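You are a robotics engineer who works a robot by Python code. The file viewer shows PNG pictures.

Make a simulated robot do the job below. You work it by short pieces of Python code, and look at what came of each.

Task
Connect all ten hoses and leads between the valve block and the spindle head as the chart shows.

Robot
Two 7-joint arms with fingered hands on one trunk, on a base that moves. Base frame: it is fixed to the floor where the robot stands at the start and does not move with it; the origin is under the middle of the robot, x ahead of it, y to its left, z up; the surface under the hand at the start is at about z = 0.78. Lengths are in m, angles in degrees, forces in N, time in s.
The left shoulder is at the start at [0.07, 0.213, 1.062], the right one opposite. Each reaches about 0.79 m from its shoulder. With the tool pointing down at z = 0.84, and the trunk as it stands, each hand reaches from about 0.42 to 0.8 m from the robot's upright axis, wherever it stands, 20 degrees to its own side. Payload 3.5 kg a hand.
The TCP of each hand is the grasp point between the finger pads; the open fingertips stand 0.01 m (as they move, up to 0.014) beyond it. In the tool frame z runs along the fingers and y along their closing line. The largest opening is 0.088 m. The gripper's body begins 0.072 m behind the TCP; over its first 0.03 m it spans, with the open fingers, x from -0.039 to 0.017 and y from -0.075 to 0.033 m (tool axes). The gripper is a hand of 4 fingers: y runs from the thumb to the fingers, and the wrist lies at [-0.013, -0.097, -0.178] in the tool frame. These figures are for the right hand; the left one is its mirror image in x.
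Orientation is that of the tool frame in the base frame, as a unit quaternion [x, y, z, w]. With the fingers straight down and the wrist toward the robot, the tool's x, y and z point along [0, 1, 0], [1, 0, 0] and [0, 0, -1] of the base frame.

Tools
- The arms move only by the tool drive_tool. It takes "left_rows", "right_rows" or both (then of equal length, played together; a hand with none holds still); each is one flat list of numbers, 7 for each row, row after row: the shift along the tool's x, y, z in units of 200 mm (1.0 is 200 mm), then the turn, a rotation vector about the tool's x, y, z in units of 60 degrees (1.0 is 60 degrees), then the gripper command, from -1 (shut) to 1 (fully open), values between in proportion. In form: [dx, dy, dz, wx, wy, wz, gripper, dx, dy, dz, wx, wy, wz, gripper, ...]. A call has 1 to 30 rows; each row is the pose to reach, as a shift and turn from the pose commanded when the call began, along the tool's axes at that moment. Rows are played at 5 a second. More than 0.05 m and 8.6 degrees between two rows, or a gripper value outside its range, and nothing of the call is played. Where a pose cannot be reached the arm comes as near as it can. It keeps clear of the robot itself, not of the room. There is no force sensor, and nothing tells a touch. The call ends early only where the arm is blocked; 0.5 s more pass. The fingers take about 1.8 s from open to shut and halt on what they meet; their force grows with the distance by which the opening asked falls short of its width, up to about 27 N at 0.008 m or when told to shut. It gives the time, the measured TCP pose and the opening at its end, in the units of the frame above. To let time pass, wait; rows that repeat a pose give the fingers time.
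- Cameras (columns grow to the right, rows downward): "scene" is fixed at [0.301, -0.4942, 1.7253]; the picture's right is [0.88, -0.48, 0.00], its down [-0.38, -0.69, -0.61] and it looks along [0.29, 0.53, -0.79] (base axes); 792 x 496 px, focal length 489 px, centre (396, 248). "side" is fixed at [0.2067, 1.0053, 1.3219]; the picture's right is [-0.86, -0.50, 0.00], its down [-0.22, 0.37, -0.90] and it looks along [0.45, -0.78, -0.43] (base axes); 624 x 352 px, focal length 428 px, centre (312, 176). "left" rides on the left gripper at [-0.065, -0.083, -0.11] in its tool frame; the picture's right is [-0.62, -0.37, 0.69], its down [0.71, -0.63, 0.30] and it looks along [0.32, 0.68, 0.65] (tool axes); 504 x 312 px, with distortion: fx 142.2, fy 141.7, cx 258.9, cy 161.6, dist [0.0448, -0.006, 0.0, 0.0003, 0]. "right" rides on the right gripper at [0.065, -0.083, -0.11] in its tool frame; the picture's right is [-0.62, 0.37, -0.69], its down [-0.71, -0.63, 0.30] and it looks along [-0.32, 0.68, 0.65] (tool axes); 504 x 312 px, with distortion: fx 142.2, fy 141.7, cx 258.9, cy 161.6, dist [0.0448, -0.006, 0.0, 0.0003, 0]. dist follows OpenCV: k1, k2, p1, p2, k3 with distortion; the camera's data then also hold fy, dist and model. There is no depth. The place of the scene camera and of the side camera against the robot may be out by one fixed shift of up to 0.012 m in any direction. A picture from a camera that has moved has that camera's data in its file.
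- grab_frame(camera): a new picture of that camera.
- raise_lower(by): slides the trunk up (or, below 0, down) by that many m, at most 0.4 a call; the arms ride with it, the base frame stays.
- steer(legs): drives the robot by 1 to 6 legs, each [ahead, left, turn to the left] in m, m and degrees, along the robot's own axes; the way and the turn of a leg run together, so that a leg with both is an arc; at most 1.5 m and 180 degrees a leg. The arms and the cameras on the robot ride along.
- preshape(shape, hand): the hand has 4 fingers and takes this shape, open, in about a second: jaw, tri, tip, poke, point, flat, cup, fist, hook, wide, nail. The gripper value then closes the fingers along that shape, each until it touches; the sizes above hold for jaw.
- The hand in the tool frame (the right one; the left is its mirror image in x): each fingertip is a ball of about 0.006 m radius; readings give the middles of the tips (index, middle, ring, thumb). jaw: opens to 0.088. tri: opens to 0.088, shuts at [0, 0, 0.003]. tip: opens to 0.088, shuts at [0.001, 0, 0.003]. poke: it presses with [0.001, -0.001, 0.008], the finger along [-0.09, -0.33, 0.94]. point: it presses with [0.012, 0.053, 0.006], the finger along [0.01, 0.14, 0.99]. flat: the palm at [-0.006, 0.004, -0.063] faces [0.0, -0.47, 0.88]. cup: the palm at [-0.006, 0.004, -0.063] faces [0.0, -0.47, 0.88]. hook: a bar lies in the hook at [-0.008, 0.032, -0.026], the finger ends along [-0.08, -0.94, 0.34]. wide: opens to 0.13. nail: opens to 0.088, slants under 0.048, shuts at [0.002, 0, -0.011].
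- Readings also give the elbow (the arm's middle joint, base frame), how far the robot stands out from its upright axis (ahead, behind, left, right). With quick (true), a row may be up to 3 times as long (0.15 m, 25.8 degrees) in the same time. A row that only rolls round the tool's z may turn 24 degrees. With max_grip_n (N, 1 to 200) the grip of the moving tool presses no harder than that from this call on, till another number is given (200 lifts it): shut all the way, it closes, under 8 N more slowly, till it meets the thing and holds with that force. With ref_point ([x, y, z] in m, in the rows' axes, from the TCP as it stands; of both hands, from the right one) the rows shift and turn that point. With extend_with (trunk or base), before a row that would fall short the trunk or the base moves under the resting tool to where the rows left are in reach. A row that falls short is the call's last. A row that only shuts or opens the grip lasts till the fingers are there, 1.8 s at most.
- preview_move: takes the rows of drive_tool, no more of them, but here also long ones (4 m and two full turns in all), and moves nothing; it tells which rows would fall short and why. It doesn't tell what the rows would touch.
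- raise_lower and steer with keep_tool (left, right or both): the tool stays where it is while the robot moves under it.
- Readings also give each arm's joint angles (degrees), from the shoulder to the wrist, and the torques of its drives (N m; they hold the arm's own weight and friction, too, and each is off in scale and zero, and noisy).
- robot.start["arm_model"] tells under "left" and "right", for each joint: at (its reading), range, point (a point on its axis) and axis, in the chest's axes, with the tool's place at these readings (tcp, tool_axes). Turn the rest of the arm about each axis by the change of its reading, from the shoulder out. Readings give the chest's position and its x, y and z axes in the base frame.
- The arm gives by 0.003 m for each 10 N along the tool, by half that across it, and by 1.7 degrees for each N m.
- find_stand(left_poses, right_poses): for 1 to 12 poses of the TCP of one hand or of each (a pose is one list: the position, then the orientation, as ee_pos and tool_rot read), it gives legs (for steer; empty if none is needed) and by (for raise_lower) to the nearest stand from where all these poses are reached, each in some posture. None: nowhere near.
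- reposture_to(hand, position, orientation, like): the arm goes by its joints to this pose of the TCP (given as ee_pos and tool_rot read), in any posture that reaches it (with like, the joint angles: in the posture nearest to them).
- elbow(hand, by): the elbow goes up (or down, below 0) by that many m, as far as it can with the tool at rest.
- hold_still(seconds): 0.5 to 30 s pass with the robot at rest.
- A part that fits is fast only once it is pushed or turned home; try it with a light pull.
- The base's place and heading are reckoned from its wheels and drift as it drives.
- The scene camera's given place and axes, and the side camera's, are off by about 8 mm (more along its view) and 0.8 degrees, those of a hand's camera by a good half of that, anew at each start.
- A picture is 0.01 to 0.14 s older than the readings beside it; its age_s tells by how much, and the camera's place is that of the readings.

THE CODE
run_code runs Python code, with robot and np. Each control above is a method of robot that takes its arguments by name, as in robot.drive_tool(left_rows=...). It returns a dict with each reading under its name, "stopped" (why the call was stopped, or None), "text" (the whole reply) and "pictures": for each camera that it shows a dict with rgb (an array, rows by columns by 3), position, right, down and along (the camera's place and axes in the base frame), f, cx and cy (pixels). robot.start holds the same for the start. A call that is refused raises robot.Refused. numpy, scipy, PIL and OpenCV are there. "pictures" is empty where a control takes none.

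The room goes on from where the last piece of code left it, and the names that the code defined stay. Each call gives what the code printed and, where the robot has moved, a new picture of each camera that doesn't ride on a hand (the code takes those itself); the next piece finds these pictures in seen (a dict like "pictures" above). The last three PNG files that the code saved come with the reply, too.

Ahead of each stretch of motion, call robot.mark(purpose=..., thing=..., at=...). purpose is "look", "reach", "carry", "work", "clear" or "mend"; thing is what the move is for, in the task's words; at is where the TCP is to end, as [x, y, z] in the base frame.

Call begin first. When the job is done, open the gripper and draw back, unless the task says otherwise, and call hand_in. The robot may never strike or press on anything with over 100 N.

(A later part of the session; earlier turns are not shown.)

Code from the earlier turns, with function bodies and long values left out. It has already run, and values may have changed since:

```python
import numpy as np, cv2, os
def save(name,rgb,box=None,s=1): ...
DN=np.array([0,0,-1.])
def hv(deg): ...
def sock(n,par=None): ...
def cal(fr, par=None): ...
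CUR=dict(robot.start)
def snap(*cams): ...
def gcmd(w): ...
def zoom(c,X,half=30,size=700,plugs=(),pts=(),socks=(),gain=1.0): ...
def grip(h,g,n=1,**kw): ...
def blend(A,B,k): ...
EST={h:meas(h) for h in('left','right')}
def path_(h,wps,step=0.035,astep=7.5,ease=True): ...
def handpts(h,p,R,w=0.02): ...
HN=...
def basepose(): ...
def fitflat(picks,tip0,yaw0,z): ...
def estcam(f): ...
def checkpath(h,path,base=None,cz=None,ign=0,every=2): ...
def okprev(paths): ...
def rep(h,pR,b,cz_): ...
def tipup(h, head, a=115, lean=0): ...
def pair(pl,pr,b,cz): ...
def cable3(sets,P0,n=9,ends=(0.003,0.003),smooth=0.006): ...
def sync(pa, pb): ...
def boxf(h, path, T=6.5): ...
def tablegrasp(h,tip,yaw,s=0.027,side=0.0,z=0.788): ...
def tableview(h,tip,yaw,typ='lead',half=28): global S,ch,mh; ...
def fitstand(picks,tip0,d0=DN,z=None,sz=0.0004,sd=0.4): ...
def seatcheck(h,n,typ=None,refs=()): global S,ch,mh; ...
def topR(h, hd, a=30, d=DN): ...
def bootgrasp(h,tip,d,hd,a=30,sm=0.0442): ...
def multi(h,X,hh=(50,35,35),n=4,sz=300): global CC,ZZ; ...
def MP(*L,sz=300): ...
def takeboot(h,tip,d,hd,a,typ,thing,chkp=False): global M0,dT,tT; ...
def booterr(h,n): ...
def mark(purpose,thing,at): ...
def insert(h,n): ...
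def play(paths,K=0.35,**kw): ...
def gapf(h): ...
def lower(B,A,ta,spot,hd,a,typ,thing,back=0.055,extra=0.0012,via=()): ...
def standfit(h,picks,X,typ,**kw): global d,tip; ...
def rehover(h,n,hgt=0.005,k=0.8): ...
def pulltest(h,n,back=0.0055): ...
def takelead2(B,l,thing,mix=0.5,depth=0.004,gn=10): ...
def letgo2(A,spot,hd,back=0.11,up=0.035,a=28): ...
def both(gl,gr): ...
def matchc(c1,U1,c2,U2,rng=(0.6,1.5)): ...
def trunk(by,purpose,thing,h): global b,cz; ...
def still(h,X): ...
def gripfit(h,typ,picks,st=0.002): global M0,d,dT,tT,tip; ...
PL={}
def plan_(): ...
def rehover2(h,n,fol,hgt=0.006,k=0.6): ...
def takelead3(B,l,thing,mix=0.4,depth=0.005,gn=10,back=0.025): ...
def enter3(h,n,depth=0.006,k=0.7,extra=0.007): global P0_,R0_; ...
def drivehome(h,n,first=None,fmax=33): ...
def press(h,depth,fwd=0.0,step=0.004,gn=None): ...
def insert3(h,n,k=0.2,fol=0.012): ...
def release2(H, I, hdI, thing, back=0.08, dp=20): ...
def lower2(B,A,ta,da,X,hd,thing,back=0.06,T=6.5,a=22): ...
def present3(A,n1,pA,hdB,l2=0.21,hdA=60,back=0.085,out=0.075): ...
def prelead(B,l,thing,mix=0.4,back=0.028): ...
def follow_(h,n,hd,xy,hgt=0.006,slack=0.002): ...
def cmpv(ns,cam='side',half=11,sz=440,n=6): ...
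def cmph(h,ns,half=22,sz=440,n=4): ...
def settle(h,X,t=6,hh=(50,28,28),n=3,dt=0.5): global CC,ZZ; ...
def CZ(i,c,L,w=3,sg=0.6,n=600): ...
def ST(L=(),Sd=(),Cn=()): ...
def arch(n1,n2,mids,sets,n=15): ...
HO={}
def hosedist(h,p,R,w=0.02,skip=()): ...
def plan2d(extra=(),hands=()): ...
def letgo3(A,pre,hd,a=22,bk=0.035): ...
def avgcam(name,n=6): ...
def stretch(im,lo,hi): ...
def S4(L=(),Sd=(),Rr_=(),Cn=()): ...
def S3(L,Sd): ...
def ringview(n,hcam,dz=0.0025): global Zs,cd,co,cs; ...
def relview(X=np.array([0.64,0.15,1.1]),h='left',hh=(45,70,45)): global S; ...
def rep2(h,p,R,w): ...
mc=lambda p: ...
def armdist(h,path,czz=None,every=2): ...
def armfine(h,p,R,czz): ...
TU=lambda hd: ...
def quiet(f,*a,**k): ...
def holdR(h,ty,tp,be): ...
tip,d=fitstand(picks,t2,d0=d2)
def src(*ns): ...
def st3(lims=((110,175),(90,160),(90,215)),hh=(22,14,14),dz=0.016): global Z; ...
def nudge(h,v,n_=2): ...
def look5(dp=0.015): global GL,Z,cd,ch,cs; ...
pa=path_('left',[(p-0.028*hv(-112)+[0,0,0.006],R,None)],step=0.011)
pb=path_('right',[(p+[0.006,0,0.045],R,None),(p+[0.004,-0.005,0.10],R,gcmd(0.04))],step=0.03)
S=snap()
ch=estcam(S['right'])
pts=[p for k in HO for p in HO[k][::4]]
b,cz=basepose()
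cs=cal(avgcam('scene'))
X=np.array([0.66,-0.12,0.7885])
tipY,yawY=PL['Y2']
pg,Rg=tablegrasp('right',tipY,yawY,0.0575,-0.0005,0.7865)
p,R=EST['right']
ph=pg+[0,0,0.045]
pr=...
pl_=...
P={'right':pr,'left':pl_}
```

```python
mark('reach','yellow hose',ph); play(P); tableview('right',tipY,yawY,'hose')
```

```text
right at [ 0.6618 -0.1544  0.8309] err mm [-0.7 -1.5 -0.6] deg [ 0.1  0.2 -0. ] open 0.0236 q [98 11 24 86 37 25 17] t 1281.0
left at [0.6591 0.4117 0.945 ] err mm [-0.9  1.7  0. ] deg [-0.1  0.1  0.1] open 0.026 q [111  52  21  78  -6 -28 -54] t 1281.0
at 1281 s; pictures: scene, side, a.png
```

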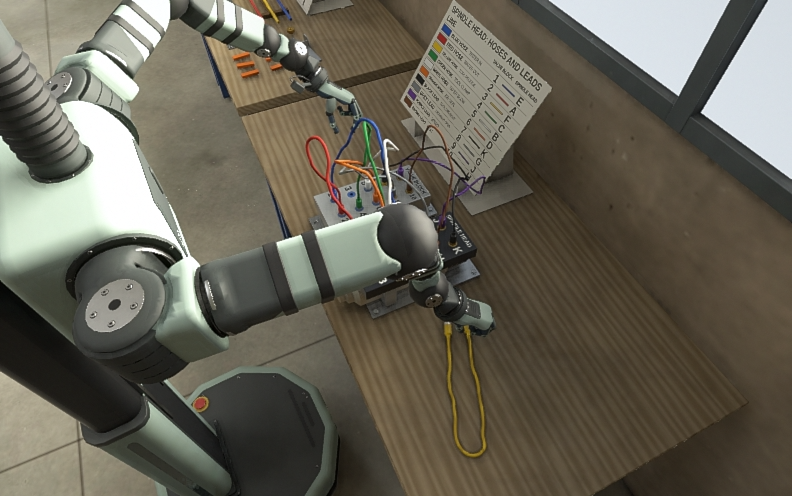

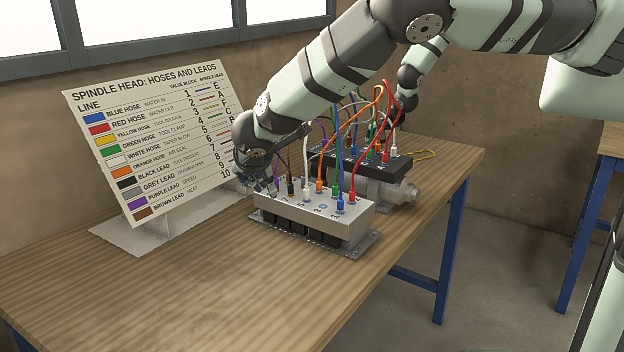

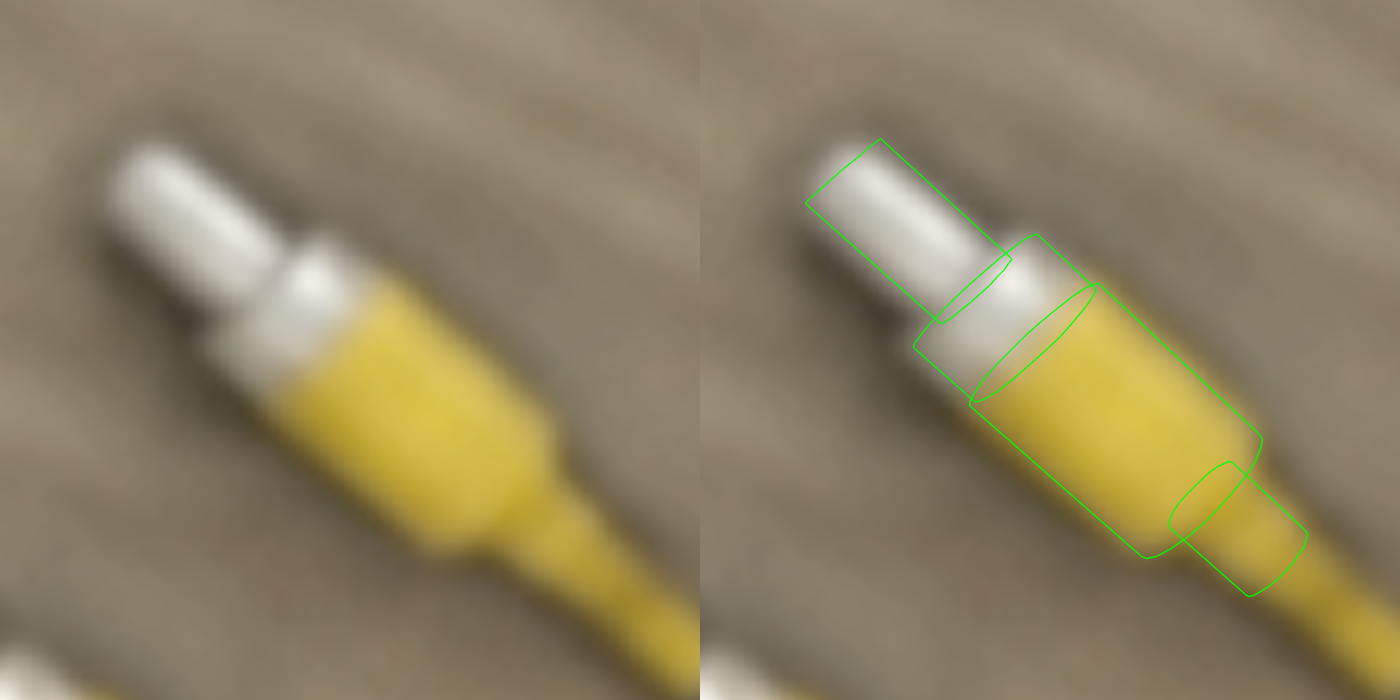

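```python
tipY,yawY=fitflat([(ch,0.0,mh((136,166)),0.5),(ch,0.022,mh((326,340)),0.5),(ch,0.043,mh((498,492)),0.5)],tipY,yawY,0.7885)
pg,Rg=tablegrasp('right',tipY,yawY,0.0575,-0.0005,0.7865)
pa=path_('right',[(pg+[0,0,0.015],Rg,gcmd(0.018)),(pg,Rg,gcmd(0.0165))],step=0.012)
mark('reach','yellow hose',pg)
if okprev({'right':pa}):
    play({'right':pa}); grip('right',-1,n=3,max_grip_n=10); print(gapf('right'),CUR['right_fingertips']); tableview('right',tipY,yawY,'hose',half=50)
```

```text
flat [ 0.6907 -0.102  61.4005] [-0.   0.1  0.4  0.  -0.4 -0.1]
right at [ 0.6632 -0.1524  0.7891] err mm [ 0.5 -0.1  2.6] deg [ 0.  -0.1 -0.1] open 0.0169 q [90  9 23 78 34 25 16] t 1282.8
right open 0.0 tips [[0.0081, 0.0039, 0.004], [-0.0004, -0.0121, 0.0041]] t 1283.9
16.0 [[0.0081, 0.0039, 0.004], [-0.0071, 0.0038, 0.0048], [-0.021, -0.0061, -0.0469], [-0.0004, -0.0121, 0.0041]]
at 1285 s; pictures: scene, side, a.png
```

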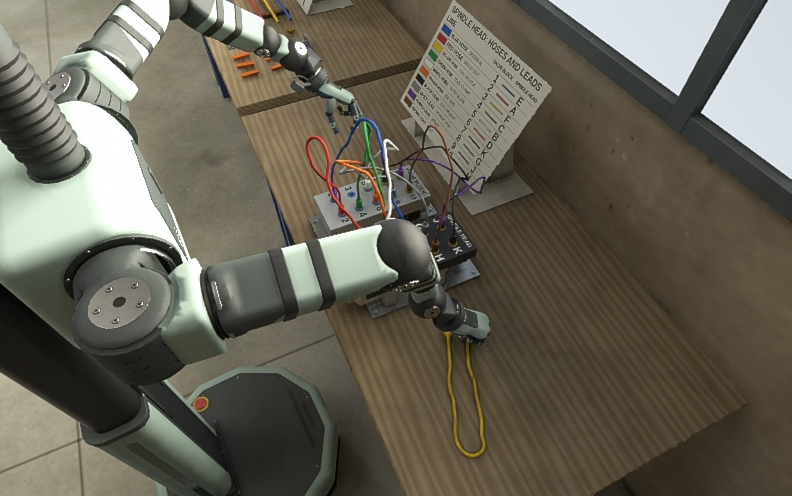

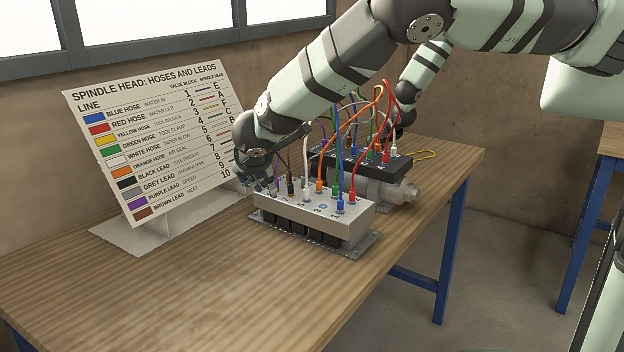

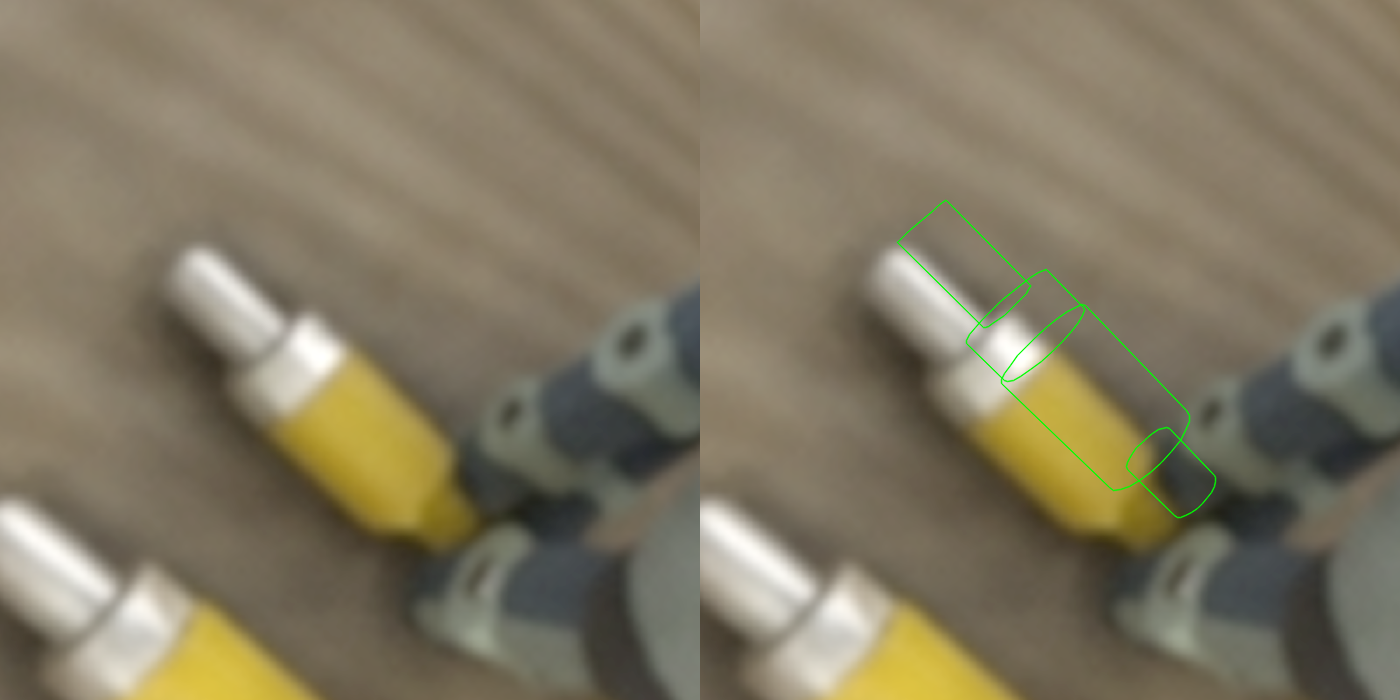

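```python
p,R=EST['right']; RU=tipup('right',28,92); pe=np.array([0.655,-0.185,1.35])
pa=path_('right',[(p+[0,-0.003,0.06],R,None),(np.array([0.655,-0.175,1.0]),blend((p,R),(p,RU),0.3)[1],None),(np.array([0.655,-0.185,1.22]),RU,None)],step=0.03,astep=6,ease=True)[:-2]
pa=path_('right',[(p+[0,-0.003,0.06],R,None),(np.array([0.655,-0.175,1.0]),blend((p,R),(p,RU),0.3)[1],None),(np.array([0.655,-0.185,1.24]),RU,None),(pe,RU,None)],step=0.024,astep=6)
print(len(pa),checkpath('right',pa[1:],ign=11),armdist('right',pa))
if okprev({'right':pa}):
    mark('carry','yellow hose',pe); play({'right':pa}); print(gapf('right'),CUR['right_fingertips']); multi('right',pe-[0,0,0.48],hh=(60,40,40),n=4)
```

```text
right rows 25 min margin 9 ikerr 0.000 closest 0.029 ('cam', 'spindle', 0)
26 0.02882407737196468 [(0.054, 'orange', 'cam', 0), (0.061, 'brown', 'cam', 2), (0.096, 'blue', 'cam', 0)]
right at [ 0.6549 -0.184   1.3487] err mm [-0.1  1.  -1.3] deg [ 0.1 -0.2  0.2] open 0.0 q [151  60  52 132  56  53  64] t 1291.1
12.9 [[0.0085, 0.0001, 0.0028], [-0.0068, 0.0013, 0.0051], [-0.0213, -0.0057, -0.0527], [-0.0008, -0.0122, 0.0054]]
at 1294 s; pictures: scene, side, a.png
```

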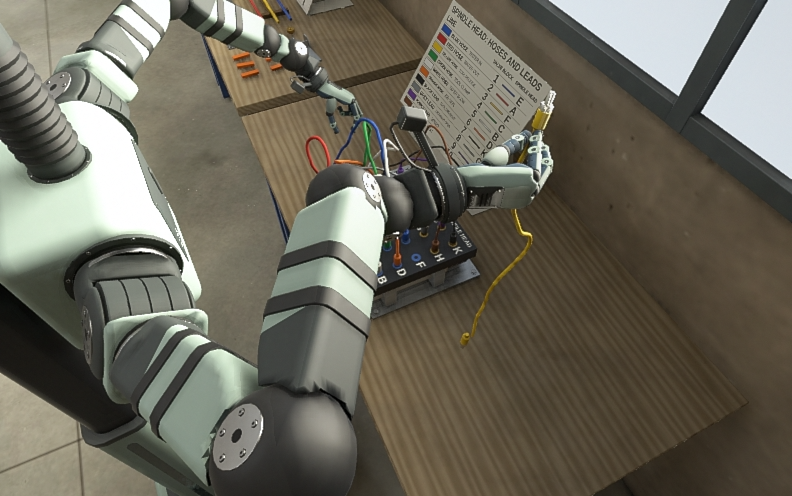

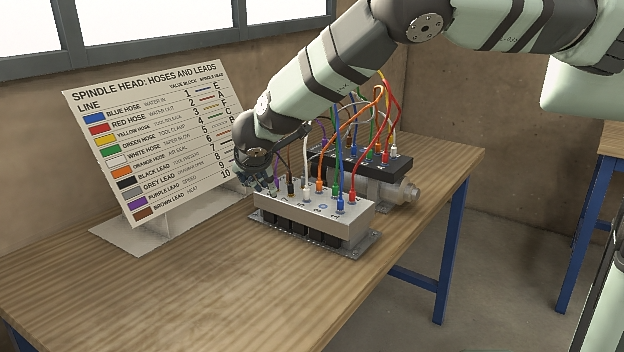

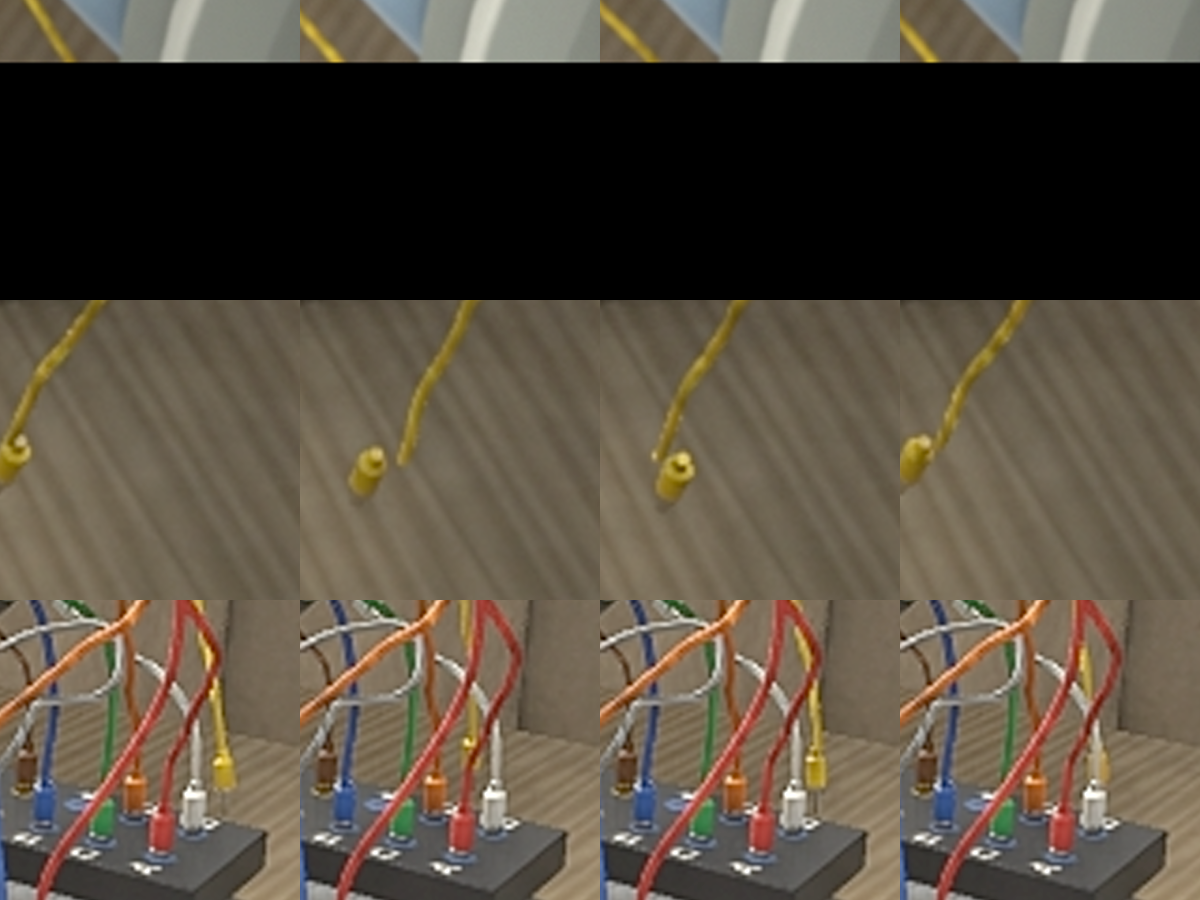

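```python
ta,da=fitstand(MP((1,0.033,43,466,2.0),(2,0.033,198,765,2.0)),pe-[0,0,0.51],sd=0.05)
p,R=EST['right']; off=ta-p; offT=R.T@off; print('off',off.round(3),'tool',offT.round(3))
spot=np.array([0.612,0.299,0.860])
for hdg in (70,76,82):
    RE=tipup('right',hdg,92); o_=RE@offT; pe2=spot-o_
    pg,Rg=bootgrasp('left',spot,DN,-110,22,0.0492); pH_,RH_=bootgrasp('left',sock('3')-[0,0,0.015],DN,-110,22,0.0492)
    print(hdg,pe2.round(3),pair((pg,Rg),(pe2,RE),b,cz)[0],pair(EST['left'],(pe2+[0,0,0.1],RE),b,cz)[0],pair(EST['left'],(pe2+[0,-0.02,0.31],RE),b,cz)[0])
for hd_ in (-90,-100,-110,-120,-130):
    pH_,RH_=bootgrasp('left',sock('3')-[0,0,0.02],DN,hd_,22,0.0492); print(hd_,rep('left',(pH_,RH_),b,cz),rep2('left',pH_,RH_,0.004),hosedist('left',pH_,RH_,0.004)[:3])
```

```text
res [ 0.   0.5 -0.3  0.5  0.3] sd mm [4.  4.2 5.5] deg [2.9 2.9] tip [ 0.6038 -0.1647  0.8382] d [ 0.005 -0.002 -1.   ] lean 0
off [-0.051  0.02  -0.511] tool [-0.512 -0.042 -0.018]
70 [0.664 0.319 1.371] L m45 e0.000 R m19 e0.000 gap 0.242 j5/th1 L m64 e0.000 R m16 e0.000 gap 0.321 elbow/flange L m64 e0.000 R m0 e0.087 gap 0.459 elbow/flange
76 [0.661 0.324 1.371] L m45 e0.000 R m21 e0.000 gap 0.240 j5/th1 L m64 e0.000 R m18 e0.000 gap 0.321 fa2/th1 L m64 e0.000 R m1 e0.040 gap 0.466 elbow/flange
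82 [0.658 0.329 1.371] L m45 e0.000 R m22 e0.000 gap 0.239 j5/th1 L m64 e0.000 R m19 e0.000 gap 0.319 fa2/th1 L m64 e0.000 R m4 e0.029 gap 0.468 elbow/th1
-90 m35 -0.005 idx2/5 [(0.007, 'idx1', '5'), (0.009, 'th1', '1'), (0.017, 'idx2', '5')] [(0.006, 'blue', 'th2'), (0.019, 'red', 'cam'), (0.035, 'green', 'idx')]
-100 m39 -0.007 idx2/5 [(0.008, 'idx1', '5'), (0.011, 'th1', '1'), (0.016, 'idx2', '5')] [(0.011, 'blue', 'th1'), (0.033, 'green', 'idx'), (0.035, 'red', 'cam')]
-110 m44 -0.002 idx2/5 [(0.011, 'idx1', '5'), (0.014, 'th1', '1'), (0.017, 'ringA', '5')] [(0.015, 'blue', 'th1'), (0.032, 'green', 'idx'), (0.033, 'orange', 'idx2')]
-120 m50 0.005 idx2/5 [(0.011, 'ringA', '5'), (0.015, 'idx1', '5'), (0.017, 'th1', '1')] [(0.018, 'blue', 'th1'), (0.028, 'orange', 'idx2'), (0.031, 'green', 'idx')]
-130 m56 0.000 ringA/5 [(0.005, 'ringA', '5'), (0.018, 'mid', '5'), (0.019, 'idx1', '5')] [(0.022, 'blue', 'th1'), (0.024, 'orange', 'idx2'), (0.027, 'green', 'idx1')]
at 1294 s; pictures: none, as the robot has not moved
```

```python
for k,s_ in (('blue',(-0.03,0.005)),('green',(-0.016,0.003)),('orange',(-0.02,0)),('red',(-0.016,0.008))):
    w=np.clip((HO[k][:,2]-0.92)/(HO[k][:,2].max()-0.92),0,1); HO[k]=HO[k]+w[:,None]*np.r_[s_,0]
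def carry(W,step=0.0425):
    wp=[(np.array(t_)-tipup('right',hg,92)@offT,tipup('right',hg,92),None) for t_,hg in W]
    pa=boxf('right',path_('right',wp,step=step,astep=7,ease=False)); 
    for i,(p,R,g) in enumerate(pa):
        t_=p+R@offT; L=np.array([t_+[0,0,z] for z in (0,0.03,0.06,0.1,0.15)]); dd=sorted((round(float(np.linalg.norm(L[:,None]-Cc[None],axis=2).min()),3),k) for k,Cc in HO.items())[0]
        if i%2==0 or i==len(pa)-1: print(i,p.round(3),t_.round(3),dd,pair(EST['left'],(p,R),b,cz)[0])
    print(len(pa),okprev({'right':pa})); return pa
pa=carry([((0.60,-0.14,1.05),35),((0.59,-0.03,1.16),48),((0.565,0.13,1.17),64),((0.555,0.255,1.14),80),((0.595,0.325,1.06),84),((0.612,0.308,0.965),80)],step=0.0445)
```

```text
0 [ 0.655 -0.185  1.355] [ 0.604 -0.165  0.843] (0.186, 'orange') L m64 e0.000 R m0 e0.030 gap 0.606 elbow/elbow
2 [ 0.655 -0.182  1.385] [ 0.603 -0.163  0.874] (0.184, 'orange') L m64 e0.000 R m0 e0.040 gap 0.557 elbow/elbow
4 [ 0.655 -0.175  1.442] [ 0.602 -0.158  0.931] (0.178, 'orange') L m64 e0.000 R m0 e0.045 gap 0.519 elbow/elbow
6 [ 0.654 -0.155  1.521] [ 0.6   -0.141  1.01 ] (0.173, 'brown') L m64 e0.000 R m0 e0.076 gap 0.522 elbow/elbow
8 [ 0.651 -0.115  1.594] [ 0.597 -0.106  1.082] (0.168, 'orange') L m64 e0.000 R m0 e0.082 gap 0.523 elbow/elbow
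10 [ 0.645 -0.053  1.644] [ 0.59  -0.05   1.133] (0.131, 'orange') L m64 e0.000 R m0 e0.337 gap 0.532 elbow/elbow
12 [0.636 0.025 1.671] [0.581 0.021 1.159] (0.091, 'orange') L m64 e0.000 R m13 e0.000 gap 0.610 elbow/flange
14 [0.624 0.111 1.677] [0.57  0.099 1.165] (0.07, 'orange') L m64 e0.000 R m15 e0.000 gap 0.553 elbow/th1
16 [0.614 0.197 1.667] [0.562 0.177 1.156] (0.052, 'green') L m64 e0.000 R m16 e0.000 gap 0.492 elbow/th1
18 [0.616 0.273 1.639] [0.567 0.247 1.128] (0.053, 'blue') L m64 e0.000 R m18 e0.000 gap 0.432 elbow/th1
20 [0.629 0.322 1.587] [0.582 0.292 1.075] (0.056, 'blue') L m64 e0.000 R m14 e0.000 gap 0.378 elbow/th1
22 [0.646 0.342 1.532] [0.599 0.312 1.021] (0.059, 'blue') L m64 e0.000 R m14 e0.000 gap 0.343 elbow/th1
24 [0.657 0.341 1.492] [0.61  0.312 0.981] (0.062, 'blue') L m64 e0.000 R m16 e0.000 gap 0.326 fa2/th1
26 [0.659 0.336 1.476] [0.612 0.308 0.965] (0.061, 'blue') L m64 e0.000 R m17 e0.000 gap 0.318 fa2/th1
27 True
at 1298 s; pictures: scene, side
```

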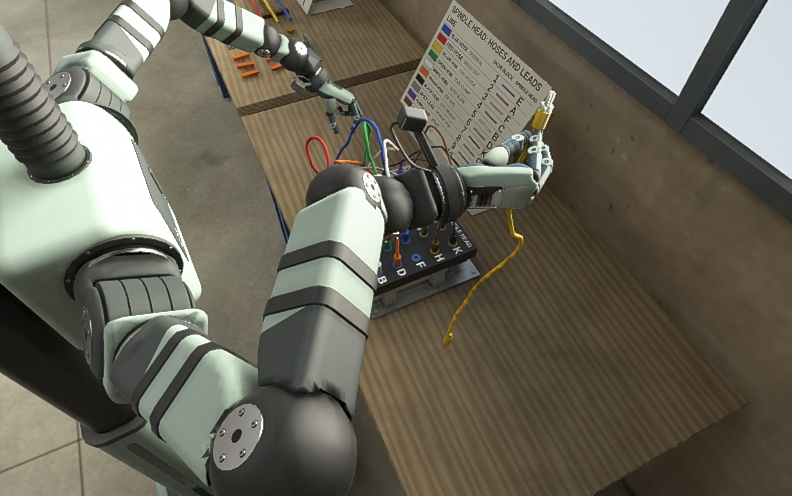

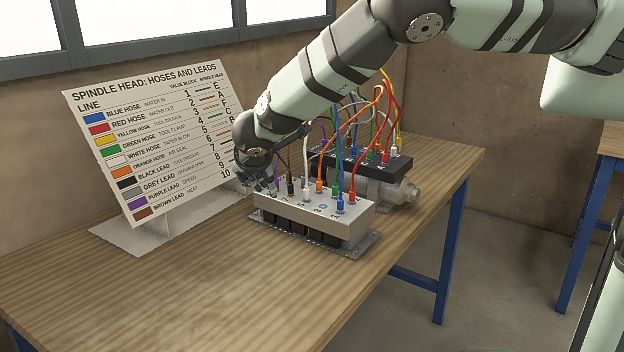

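```python
c_=checkpath('right',pa)
if c_>0.005:
    mark('carry','yellow hose',pa[-1][0]); play({'right':pa}); print(gapf('right'))
    X=np.array([0.612,0.305,0.985]); settle('left',X,t=4,hh=(70,40,40),n=4)
```

```text
right rows 27 min margin 13 ikerr 0.000 closest 0.360 ('knR', 'chart', 26)
right at [0.6588 0.3387 1.475 ] err mm [-0.6  2.2 -1.3] deg [-0.1  0.1  0.2] open 0.0 q [132  -6  81  68  25  16  44] t 1304.1
12.5
at 1313 s; pictures: scene, side, a.png
```

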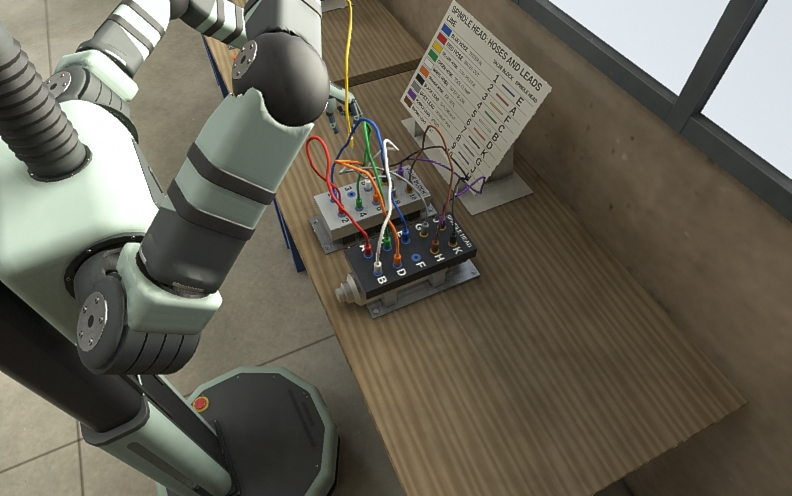

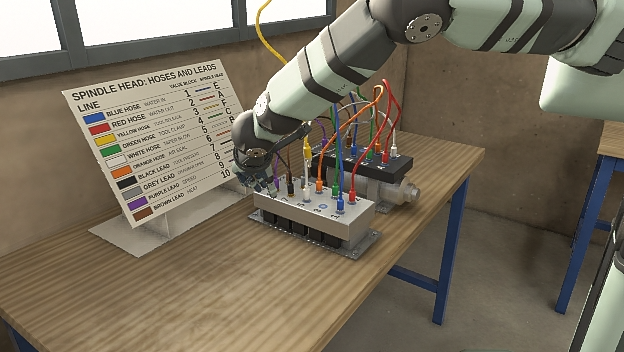

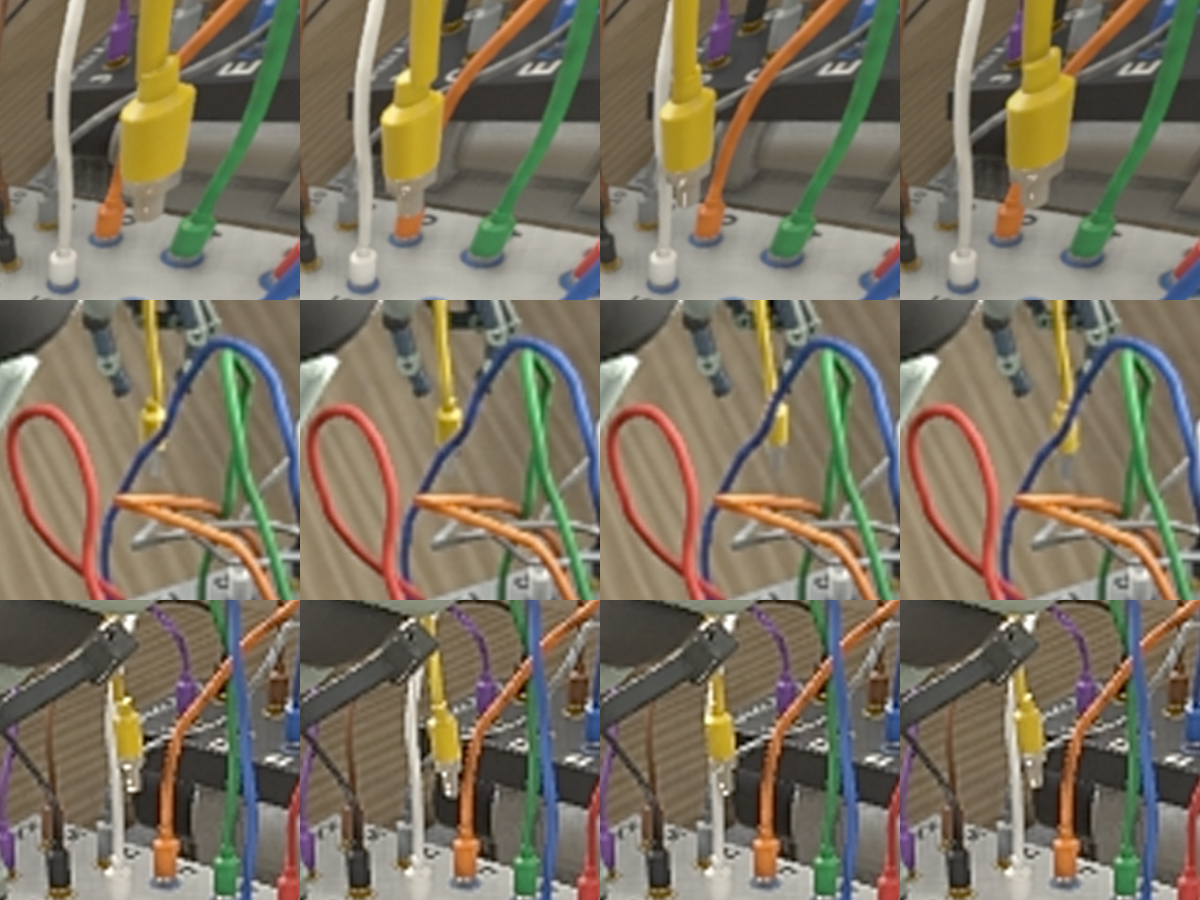

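```python
ta,da=fitstand(MP((0,0.0,117,205,1.5),(0,0.033,123,132,1.5),(1,0.0,163,467,1.0),(2,0.0,136,792,1.0),(2,0.033,130,737,1.0)),np.array([0.612,0.308,0.965]),sd=0.1)
cd=cal(avgcam('side')); co=estcam(avgcam('left'))
cand=[np.array([x,y,0.860]) for x,y in ((0.606,0.279),(0.612,0.297),(0.612,0.305),(0.612,0.315))]
save('a.png',np.hstack([zoom(cd,cand[1],30,600,gain=1.3,pts=cand)[0],zoom(co,cand[1],50,600,gain=1.3,pts=cand)[0]]))
for sp in ((0.612,0.297),(0.606,0.297)):
  for hd_ in (-110,-118):
    pg,Rg=bootgrasp('left',np.r_[sp,0.86],DN,hd_,22,0.0492); print(sp,hd_,rep('left',(pg,Rg),b,cz),rep2('left',pg,Rg,0.022),hosedist('left',pg,Rg,0.022)[:2])
```

```text
res [ 0.  -0.9  0.6 -0.3 -0.1 -0.8  0.8  0.7 -0.9  1.  -0.5] sd mm [1.  1.7 1.4] deg [3.  2.3] tip [0.6171 0.3089 0.9635] d [-0.033 -0.108 -0.994] lean 6
(0.612, 0.297) -110 m44 -0.001 idx1/5 [(0.018, 'idx', '5'), (0.018, 'idx1', '5'), (0.019, 'mid', '5')] [(0.03, 'blue', 'th1'), (0.046, 'orange', 'idx1')]
(0.612, 0.297) -118 m49 -0.001 idx1/5 [(0.018, 'mid', '5'), (0.018, 'idx1', '5'), (0.02, 'idx', '5')] [(0.033, 'blue', 'th'), (0.042, 'orange', 'idx1')]
(0.606, 0.297) -110 m43 0.004 idx1/5 [(0.02, 'idx1', '5'), (0.024, 'idx', '5'), (0.024, 'mid', '5')] [(0.026, 'blue', 'th'), (0.047, 'orange', 'idx1')]
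(0.606, 0.297) -118 m47 0.005 idx1/5 [(0.021, 'idx1', '5'), (0.022, 'mid', '5'), (0.025, 'idx', '5')] [(0.028, 'blue', 'th'), (0.043, 'orange', 'idx2')]
at 1315 s; pictures: a.png
```

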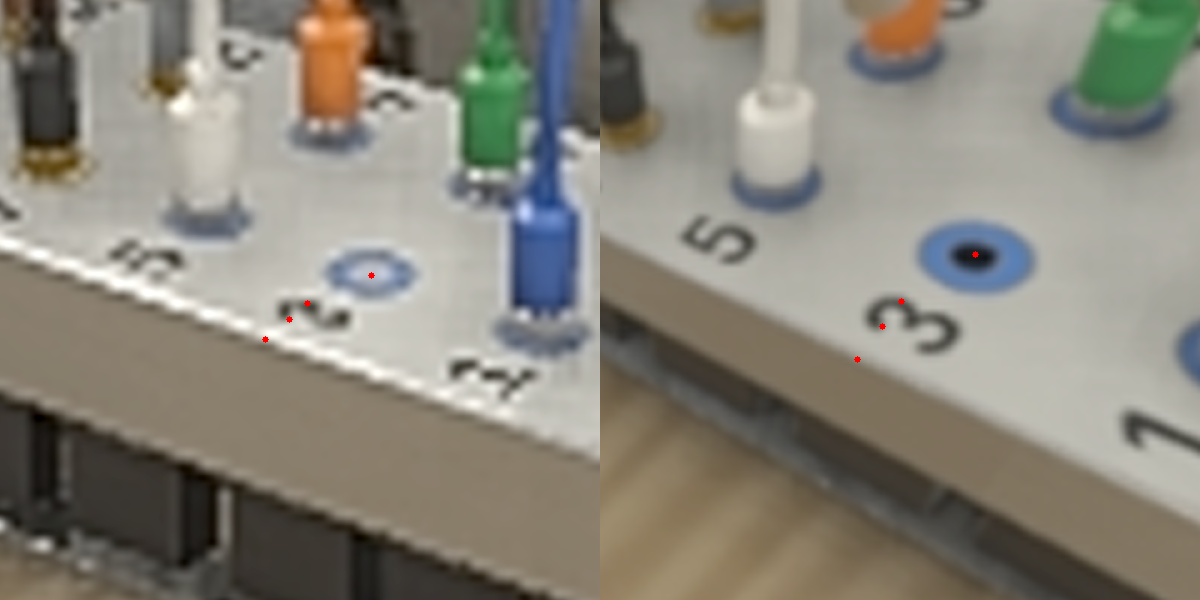

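```python
spot=np.array([0.605,0.293,0.860]); h='left'; n='3'
lower('right','left',ta,spot,-117,22,'hose','yellow hose plug',back=0.06)
```

```text
left rows 6 min margin 58 ikerr 0.000 closest 0.043 ('idx1', '5', 5)
L m46 e0.000 R m23 e0.000 gap 0.234 fa1/th1
right at [0.6465 0.3211 1.3717] err mm [-0.6 -0.3  0.5] deg [-0.1  0.1  0.1] open 0.0 q [125   0  75  87  17  33  44] t 1320.2
left at [0.6332 0.3467 0.93  ] err mm [ 0.5 -0.8  0.4] deg [-0.   0.2 -0.2] open 0.026 q [111  49  20  87  -7 -22 -57] t 1320.2
no sockets seen
at 1320 s; pictures: scene, side, a.png
```

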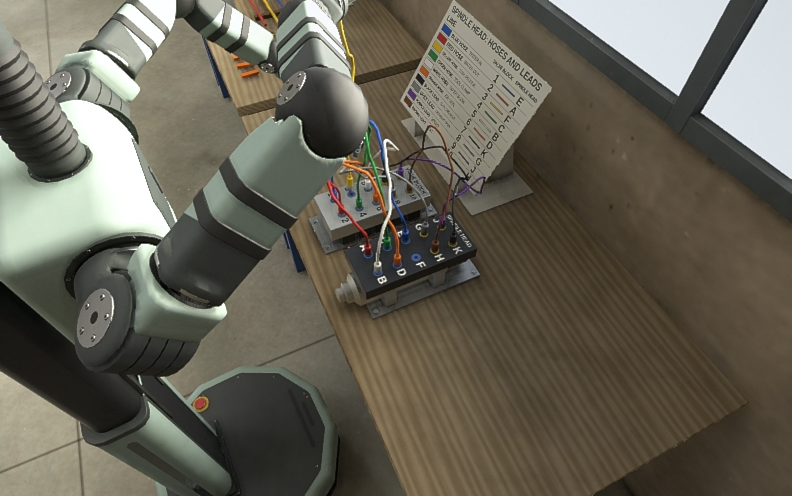

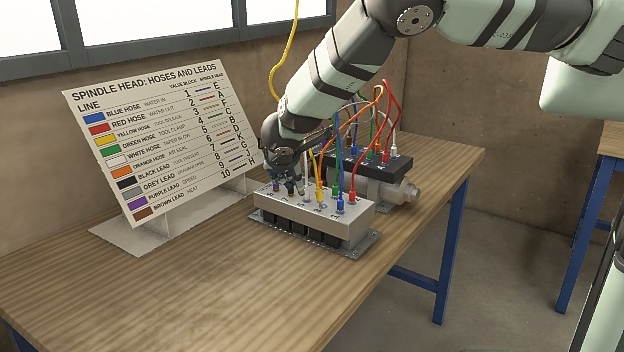

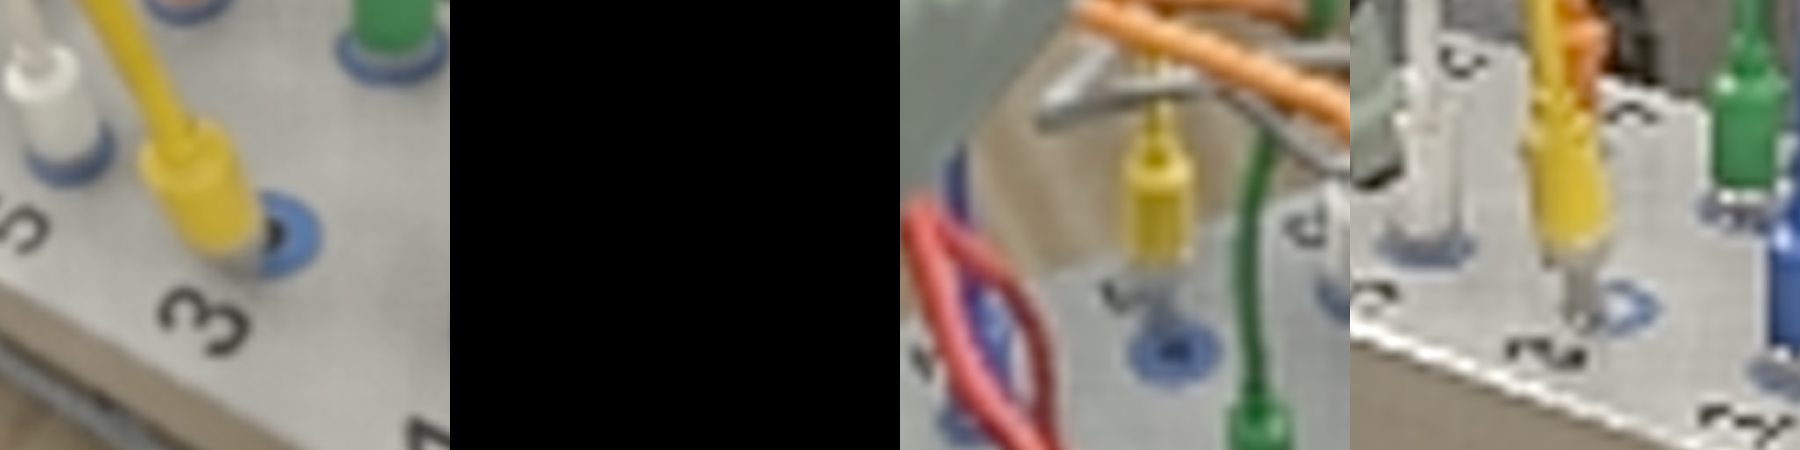

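```python
standfit('left',[(0,0.043,186,162,0.6),(0,0.022,220,222,0.7),(2,0.0,1162,320,0.6),(2,0.022,1160,252,0.6),(2,0.043,1160,172,0.6),(3,0.0,1582,320,0.6),(3,0.022,1576,236,0.5),(3,0.043,1560,142,0.6)],spot,'hose')
S=snap(); save('c.png',np.hstack([zoom(estcam(S['left']),tip+[0,0,0.1],150,600,gain=1.3)[0],zoom(cal(S['side']),tip+[0,0,0.15],80,600,gain=1.3)[0]]))
```

```text
res [ 0.   0.2 -0.2 -1.2 -1.1 -0.3  1.5 -0.7 -0.4 -1.3 -0.2  0.4  1.5 -0.7 -0.4  0.1 -0.3] sd mm [0.9 1.1 0.7] deg [1.7 1.7] tip [0.6067 0.288  0.8594] d [-0.083 -0.096 -0.992] lean 7
at 1320 s; pictures: b.png, c.png
```

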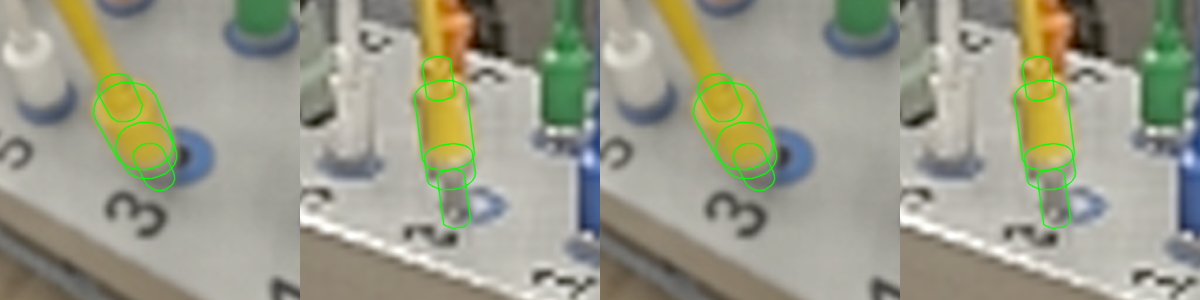

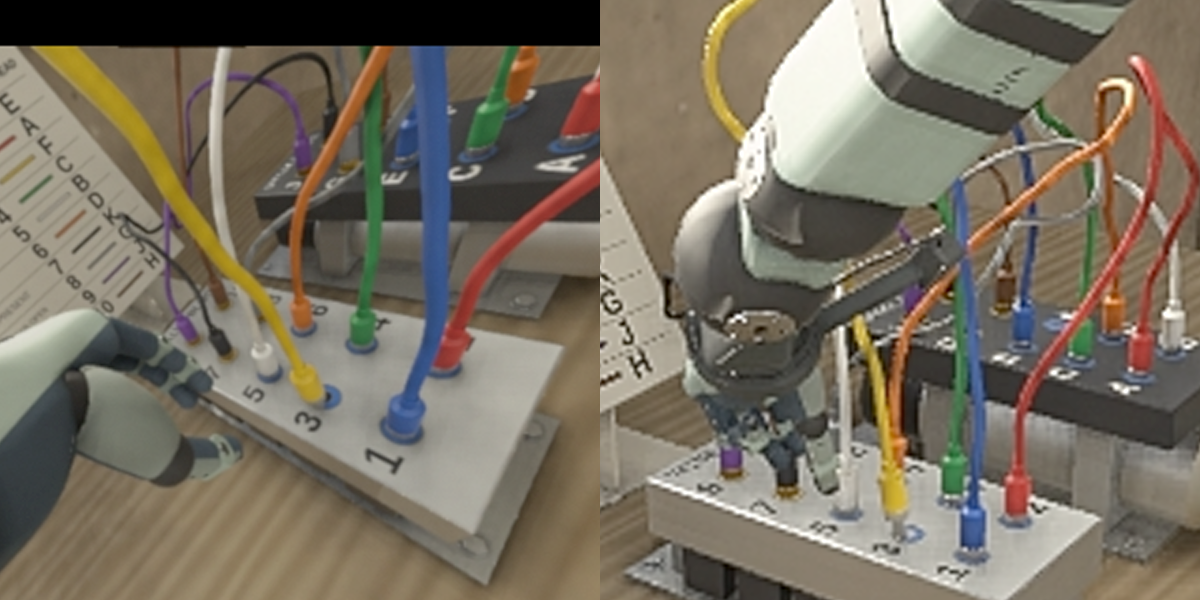

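```python
cL=estcam(S['left']); cD=cal(S['side']); zL=zoom(cL,tip+[0,0,0.1],150,600)[1]; zD=zoom(cD,tip+[0,0,0.15],80,600)[1]
sets=[(cL,np.array([zL(p_) for p_ in ((288,358),(270,320),(240,275),(205,240),(165,180),(120,120),(65,58))]),1.0),
      (cD,np.array([zD((x-600,y)) for x,y in ((889,460),(884,420),(872,370),(858,320),(740,135),(714,95),(712,45),(742,8))]+[(290,45),(295,20),(297,2)]),0.6)]
Cy,sly,aty=cable3(sets,[tip-0.053*d,np.array([0.65,0.33,1.12]),EST['right'][0]-[0,0,0.02]],n=15,ends=(0.001,0.005),smooth=0.008); print(sly[-1]); print(Cy[::20].round(3))
for hd_,a_ in ((-117,22),(-117,28),(-105,22),(-105,28)):
    pg,Rg=bootgrasp('left',tip,d,hd_,a_,0.0492); Xh,rh=handpts('left',pg,Rg,0.02); D=np.linalg.norm(Xh[:,None]-Cy[None,20:],axis=2)-rh[:,None]-0.003; i,j=np.unravel_index(D.argmin(),D.shape)
    print(hd_,a_,round(D[i,j],3),HN[i],Cy[20+j].round(3),rep2('left',pg,Rg,0.02)[:2])
```

```text
cable res [ 0.8 -0.1 -0.5  0.8 -0.5  0.4 -0.3 -0.2 -0.9  0.7 -0.4 -0.   0.1  0.6 -0.4 -0.2  0.1 -0.1]
0.48105294159134493
[[0.611 0.293 0.912]
 [0.612 0.301 0.943]
 [0.617 0.303 0.974]
 [0.624 0.309 1.004]
 [0.632 0.312 1.035]
 [0.644 0.317 1.063]
 [0.66  0.33  1.087]
 [0.674 0.346 1.109]
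 [0.679 0.358 1.137]
 [0.667 0.359 1.164]
 [0.649 0.351 1.189]
 [0.639 0.344 1.219]
 [0.635 0.337 1.251]
 [0.635 0.33  1.284]
 [0.639 0.325 1.318]]
-117 22 0.006 palm1 [0.621 0.307 0.995] [(0.016, 'mid', '5'), (0.017, 'idx1', '5')]
-117 28 0.014 palm1 [0.621 0.307 0.994] [(0.016, 'mid', '5'), (0.017, 'idx1', '5')]
-105 22 0.006 palm1 [0.621 0.307 0.995] [(0.016, 'idx1', '5'), (0.018, 'idx', '5')]
-105 28 0.014 knI [0.618 0.304 0.979] [(0.017, 'idx1', '5'), (0.018, 'idx', '5')]
at 1320 s; pictures: none, as the robot has not moved
```

```python
takeboot('left',tip,d,-117,24,'hose','yellow hose plug')
```

```text
left at [0.6101 0.2944 0.9143] err mm [-1.7  0.1  0.6] deg [0.1 0.2 0.1] open 0.0195 q [105  47  25  89 -10 -22 -51] t 1322.2
left open 0.0029 tips [[-0.007, 0.0054, 0.0026], [-0.0005, -0.0078, 0.0022]] t 1323.9
[[-0.007, 0.0054, 0.0026], [0.0065, 0.0046, 0.0034], [0.0211, -0.0057, -0.052], [-0.0005, -0.0078, 0.0022]]
no sockets seen
at 1324 s; pictures: scene, side, a.png
```

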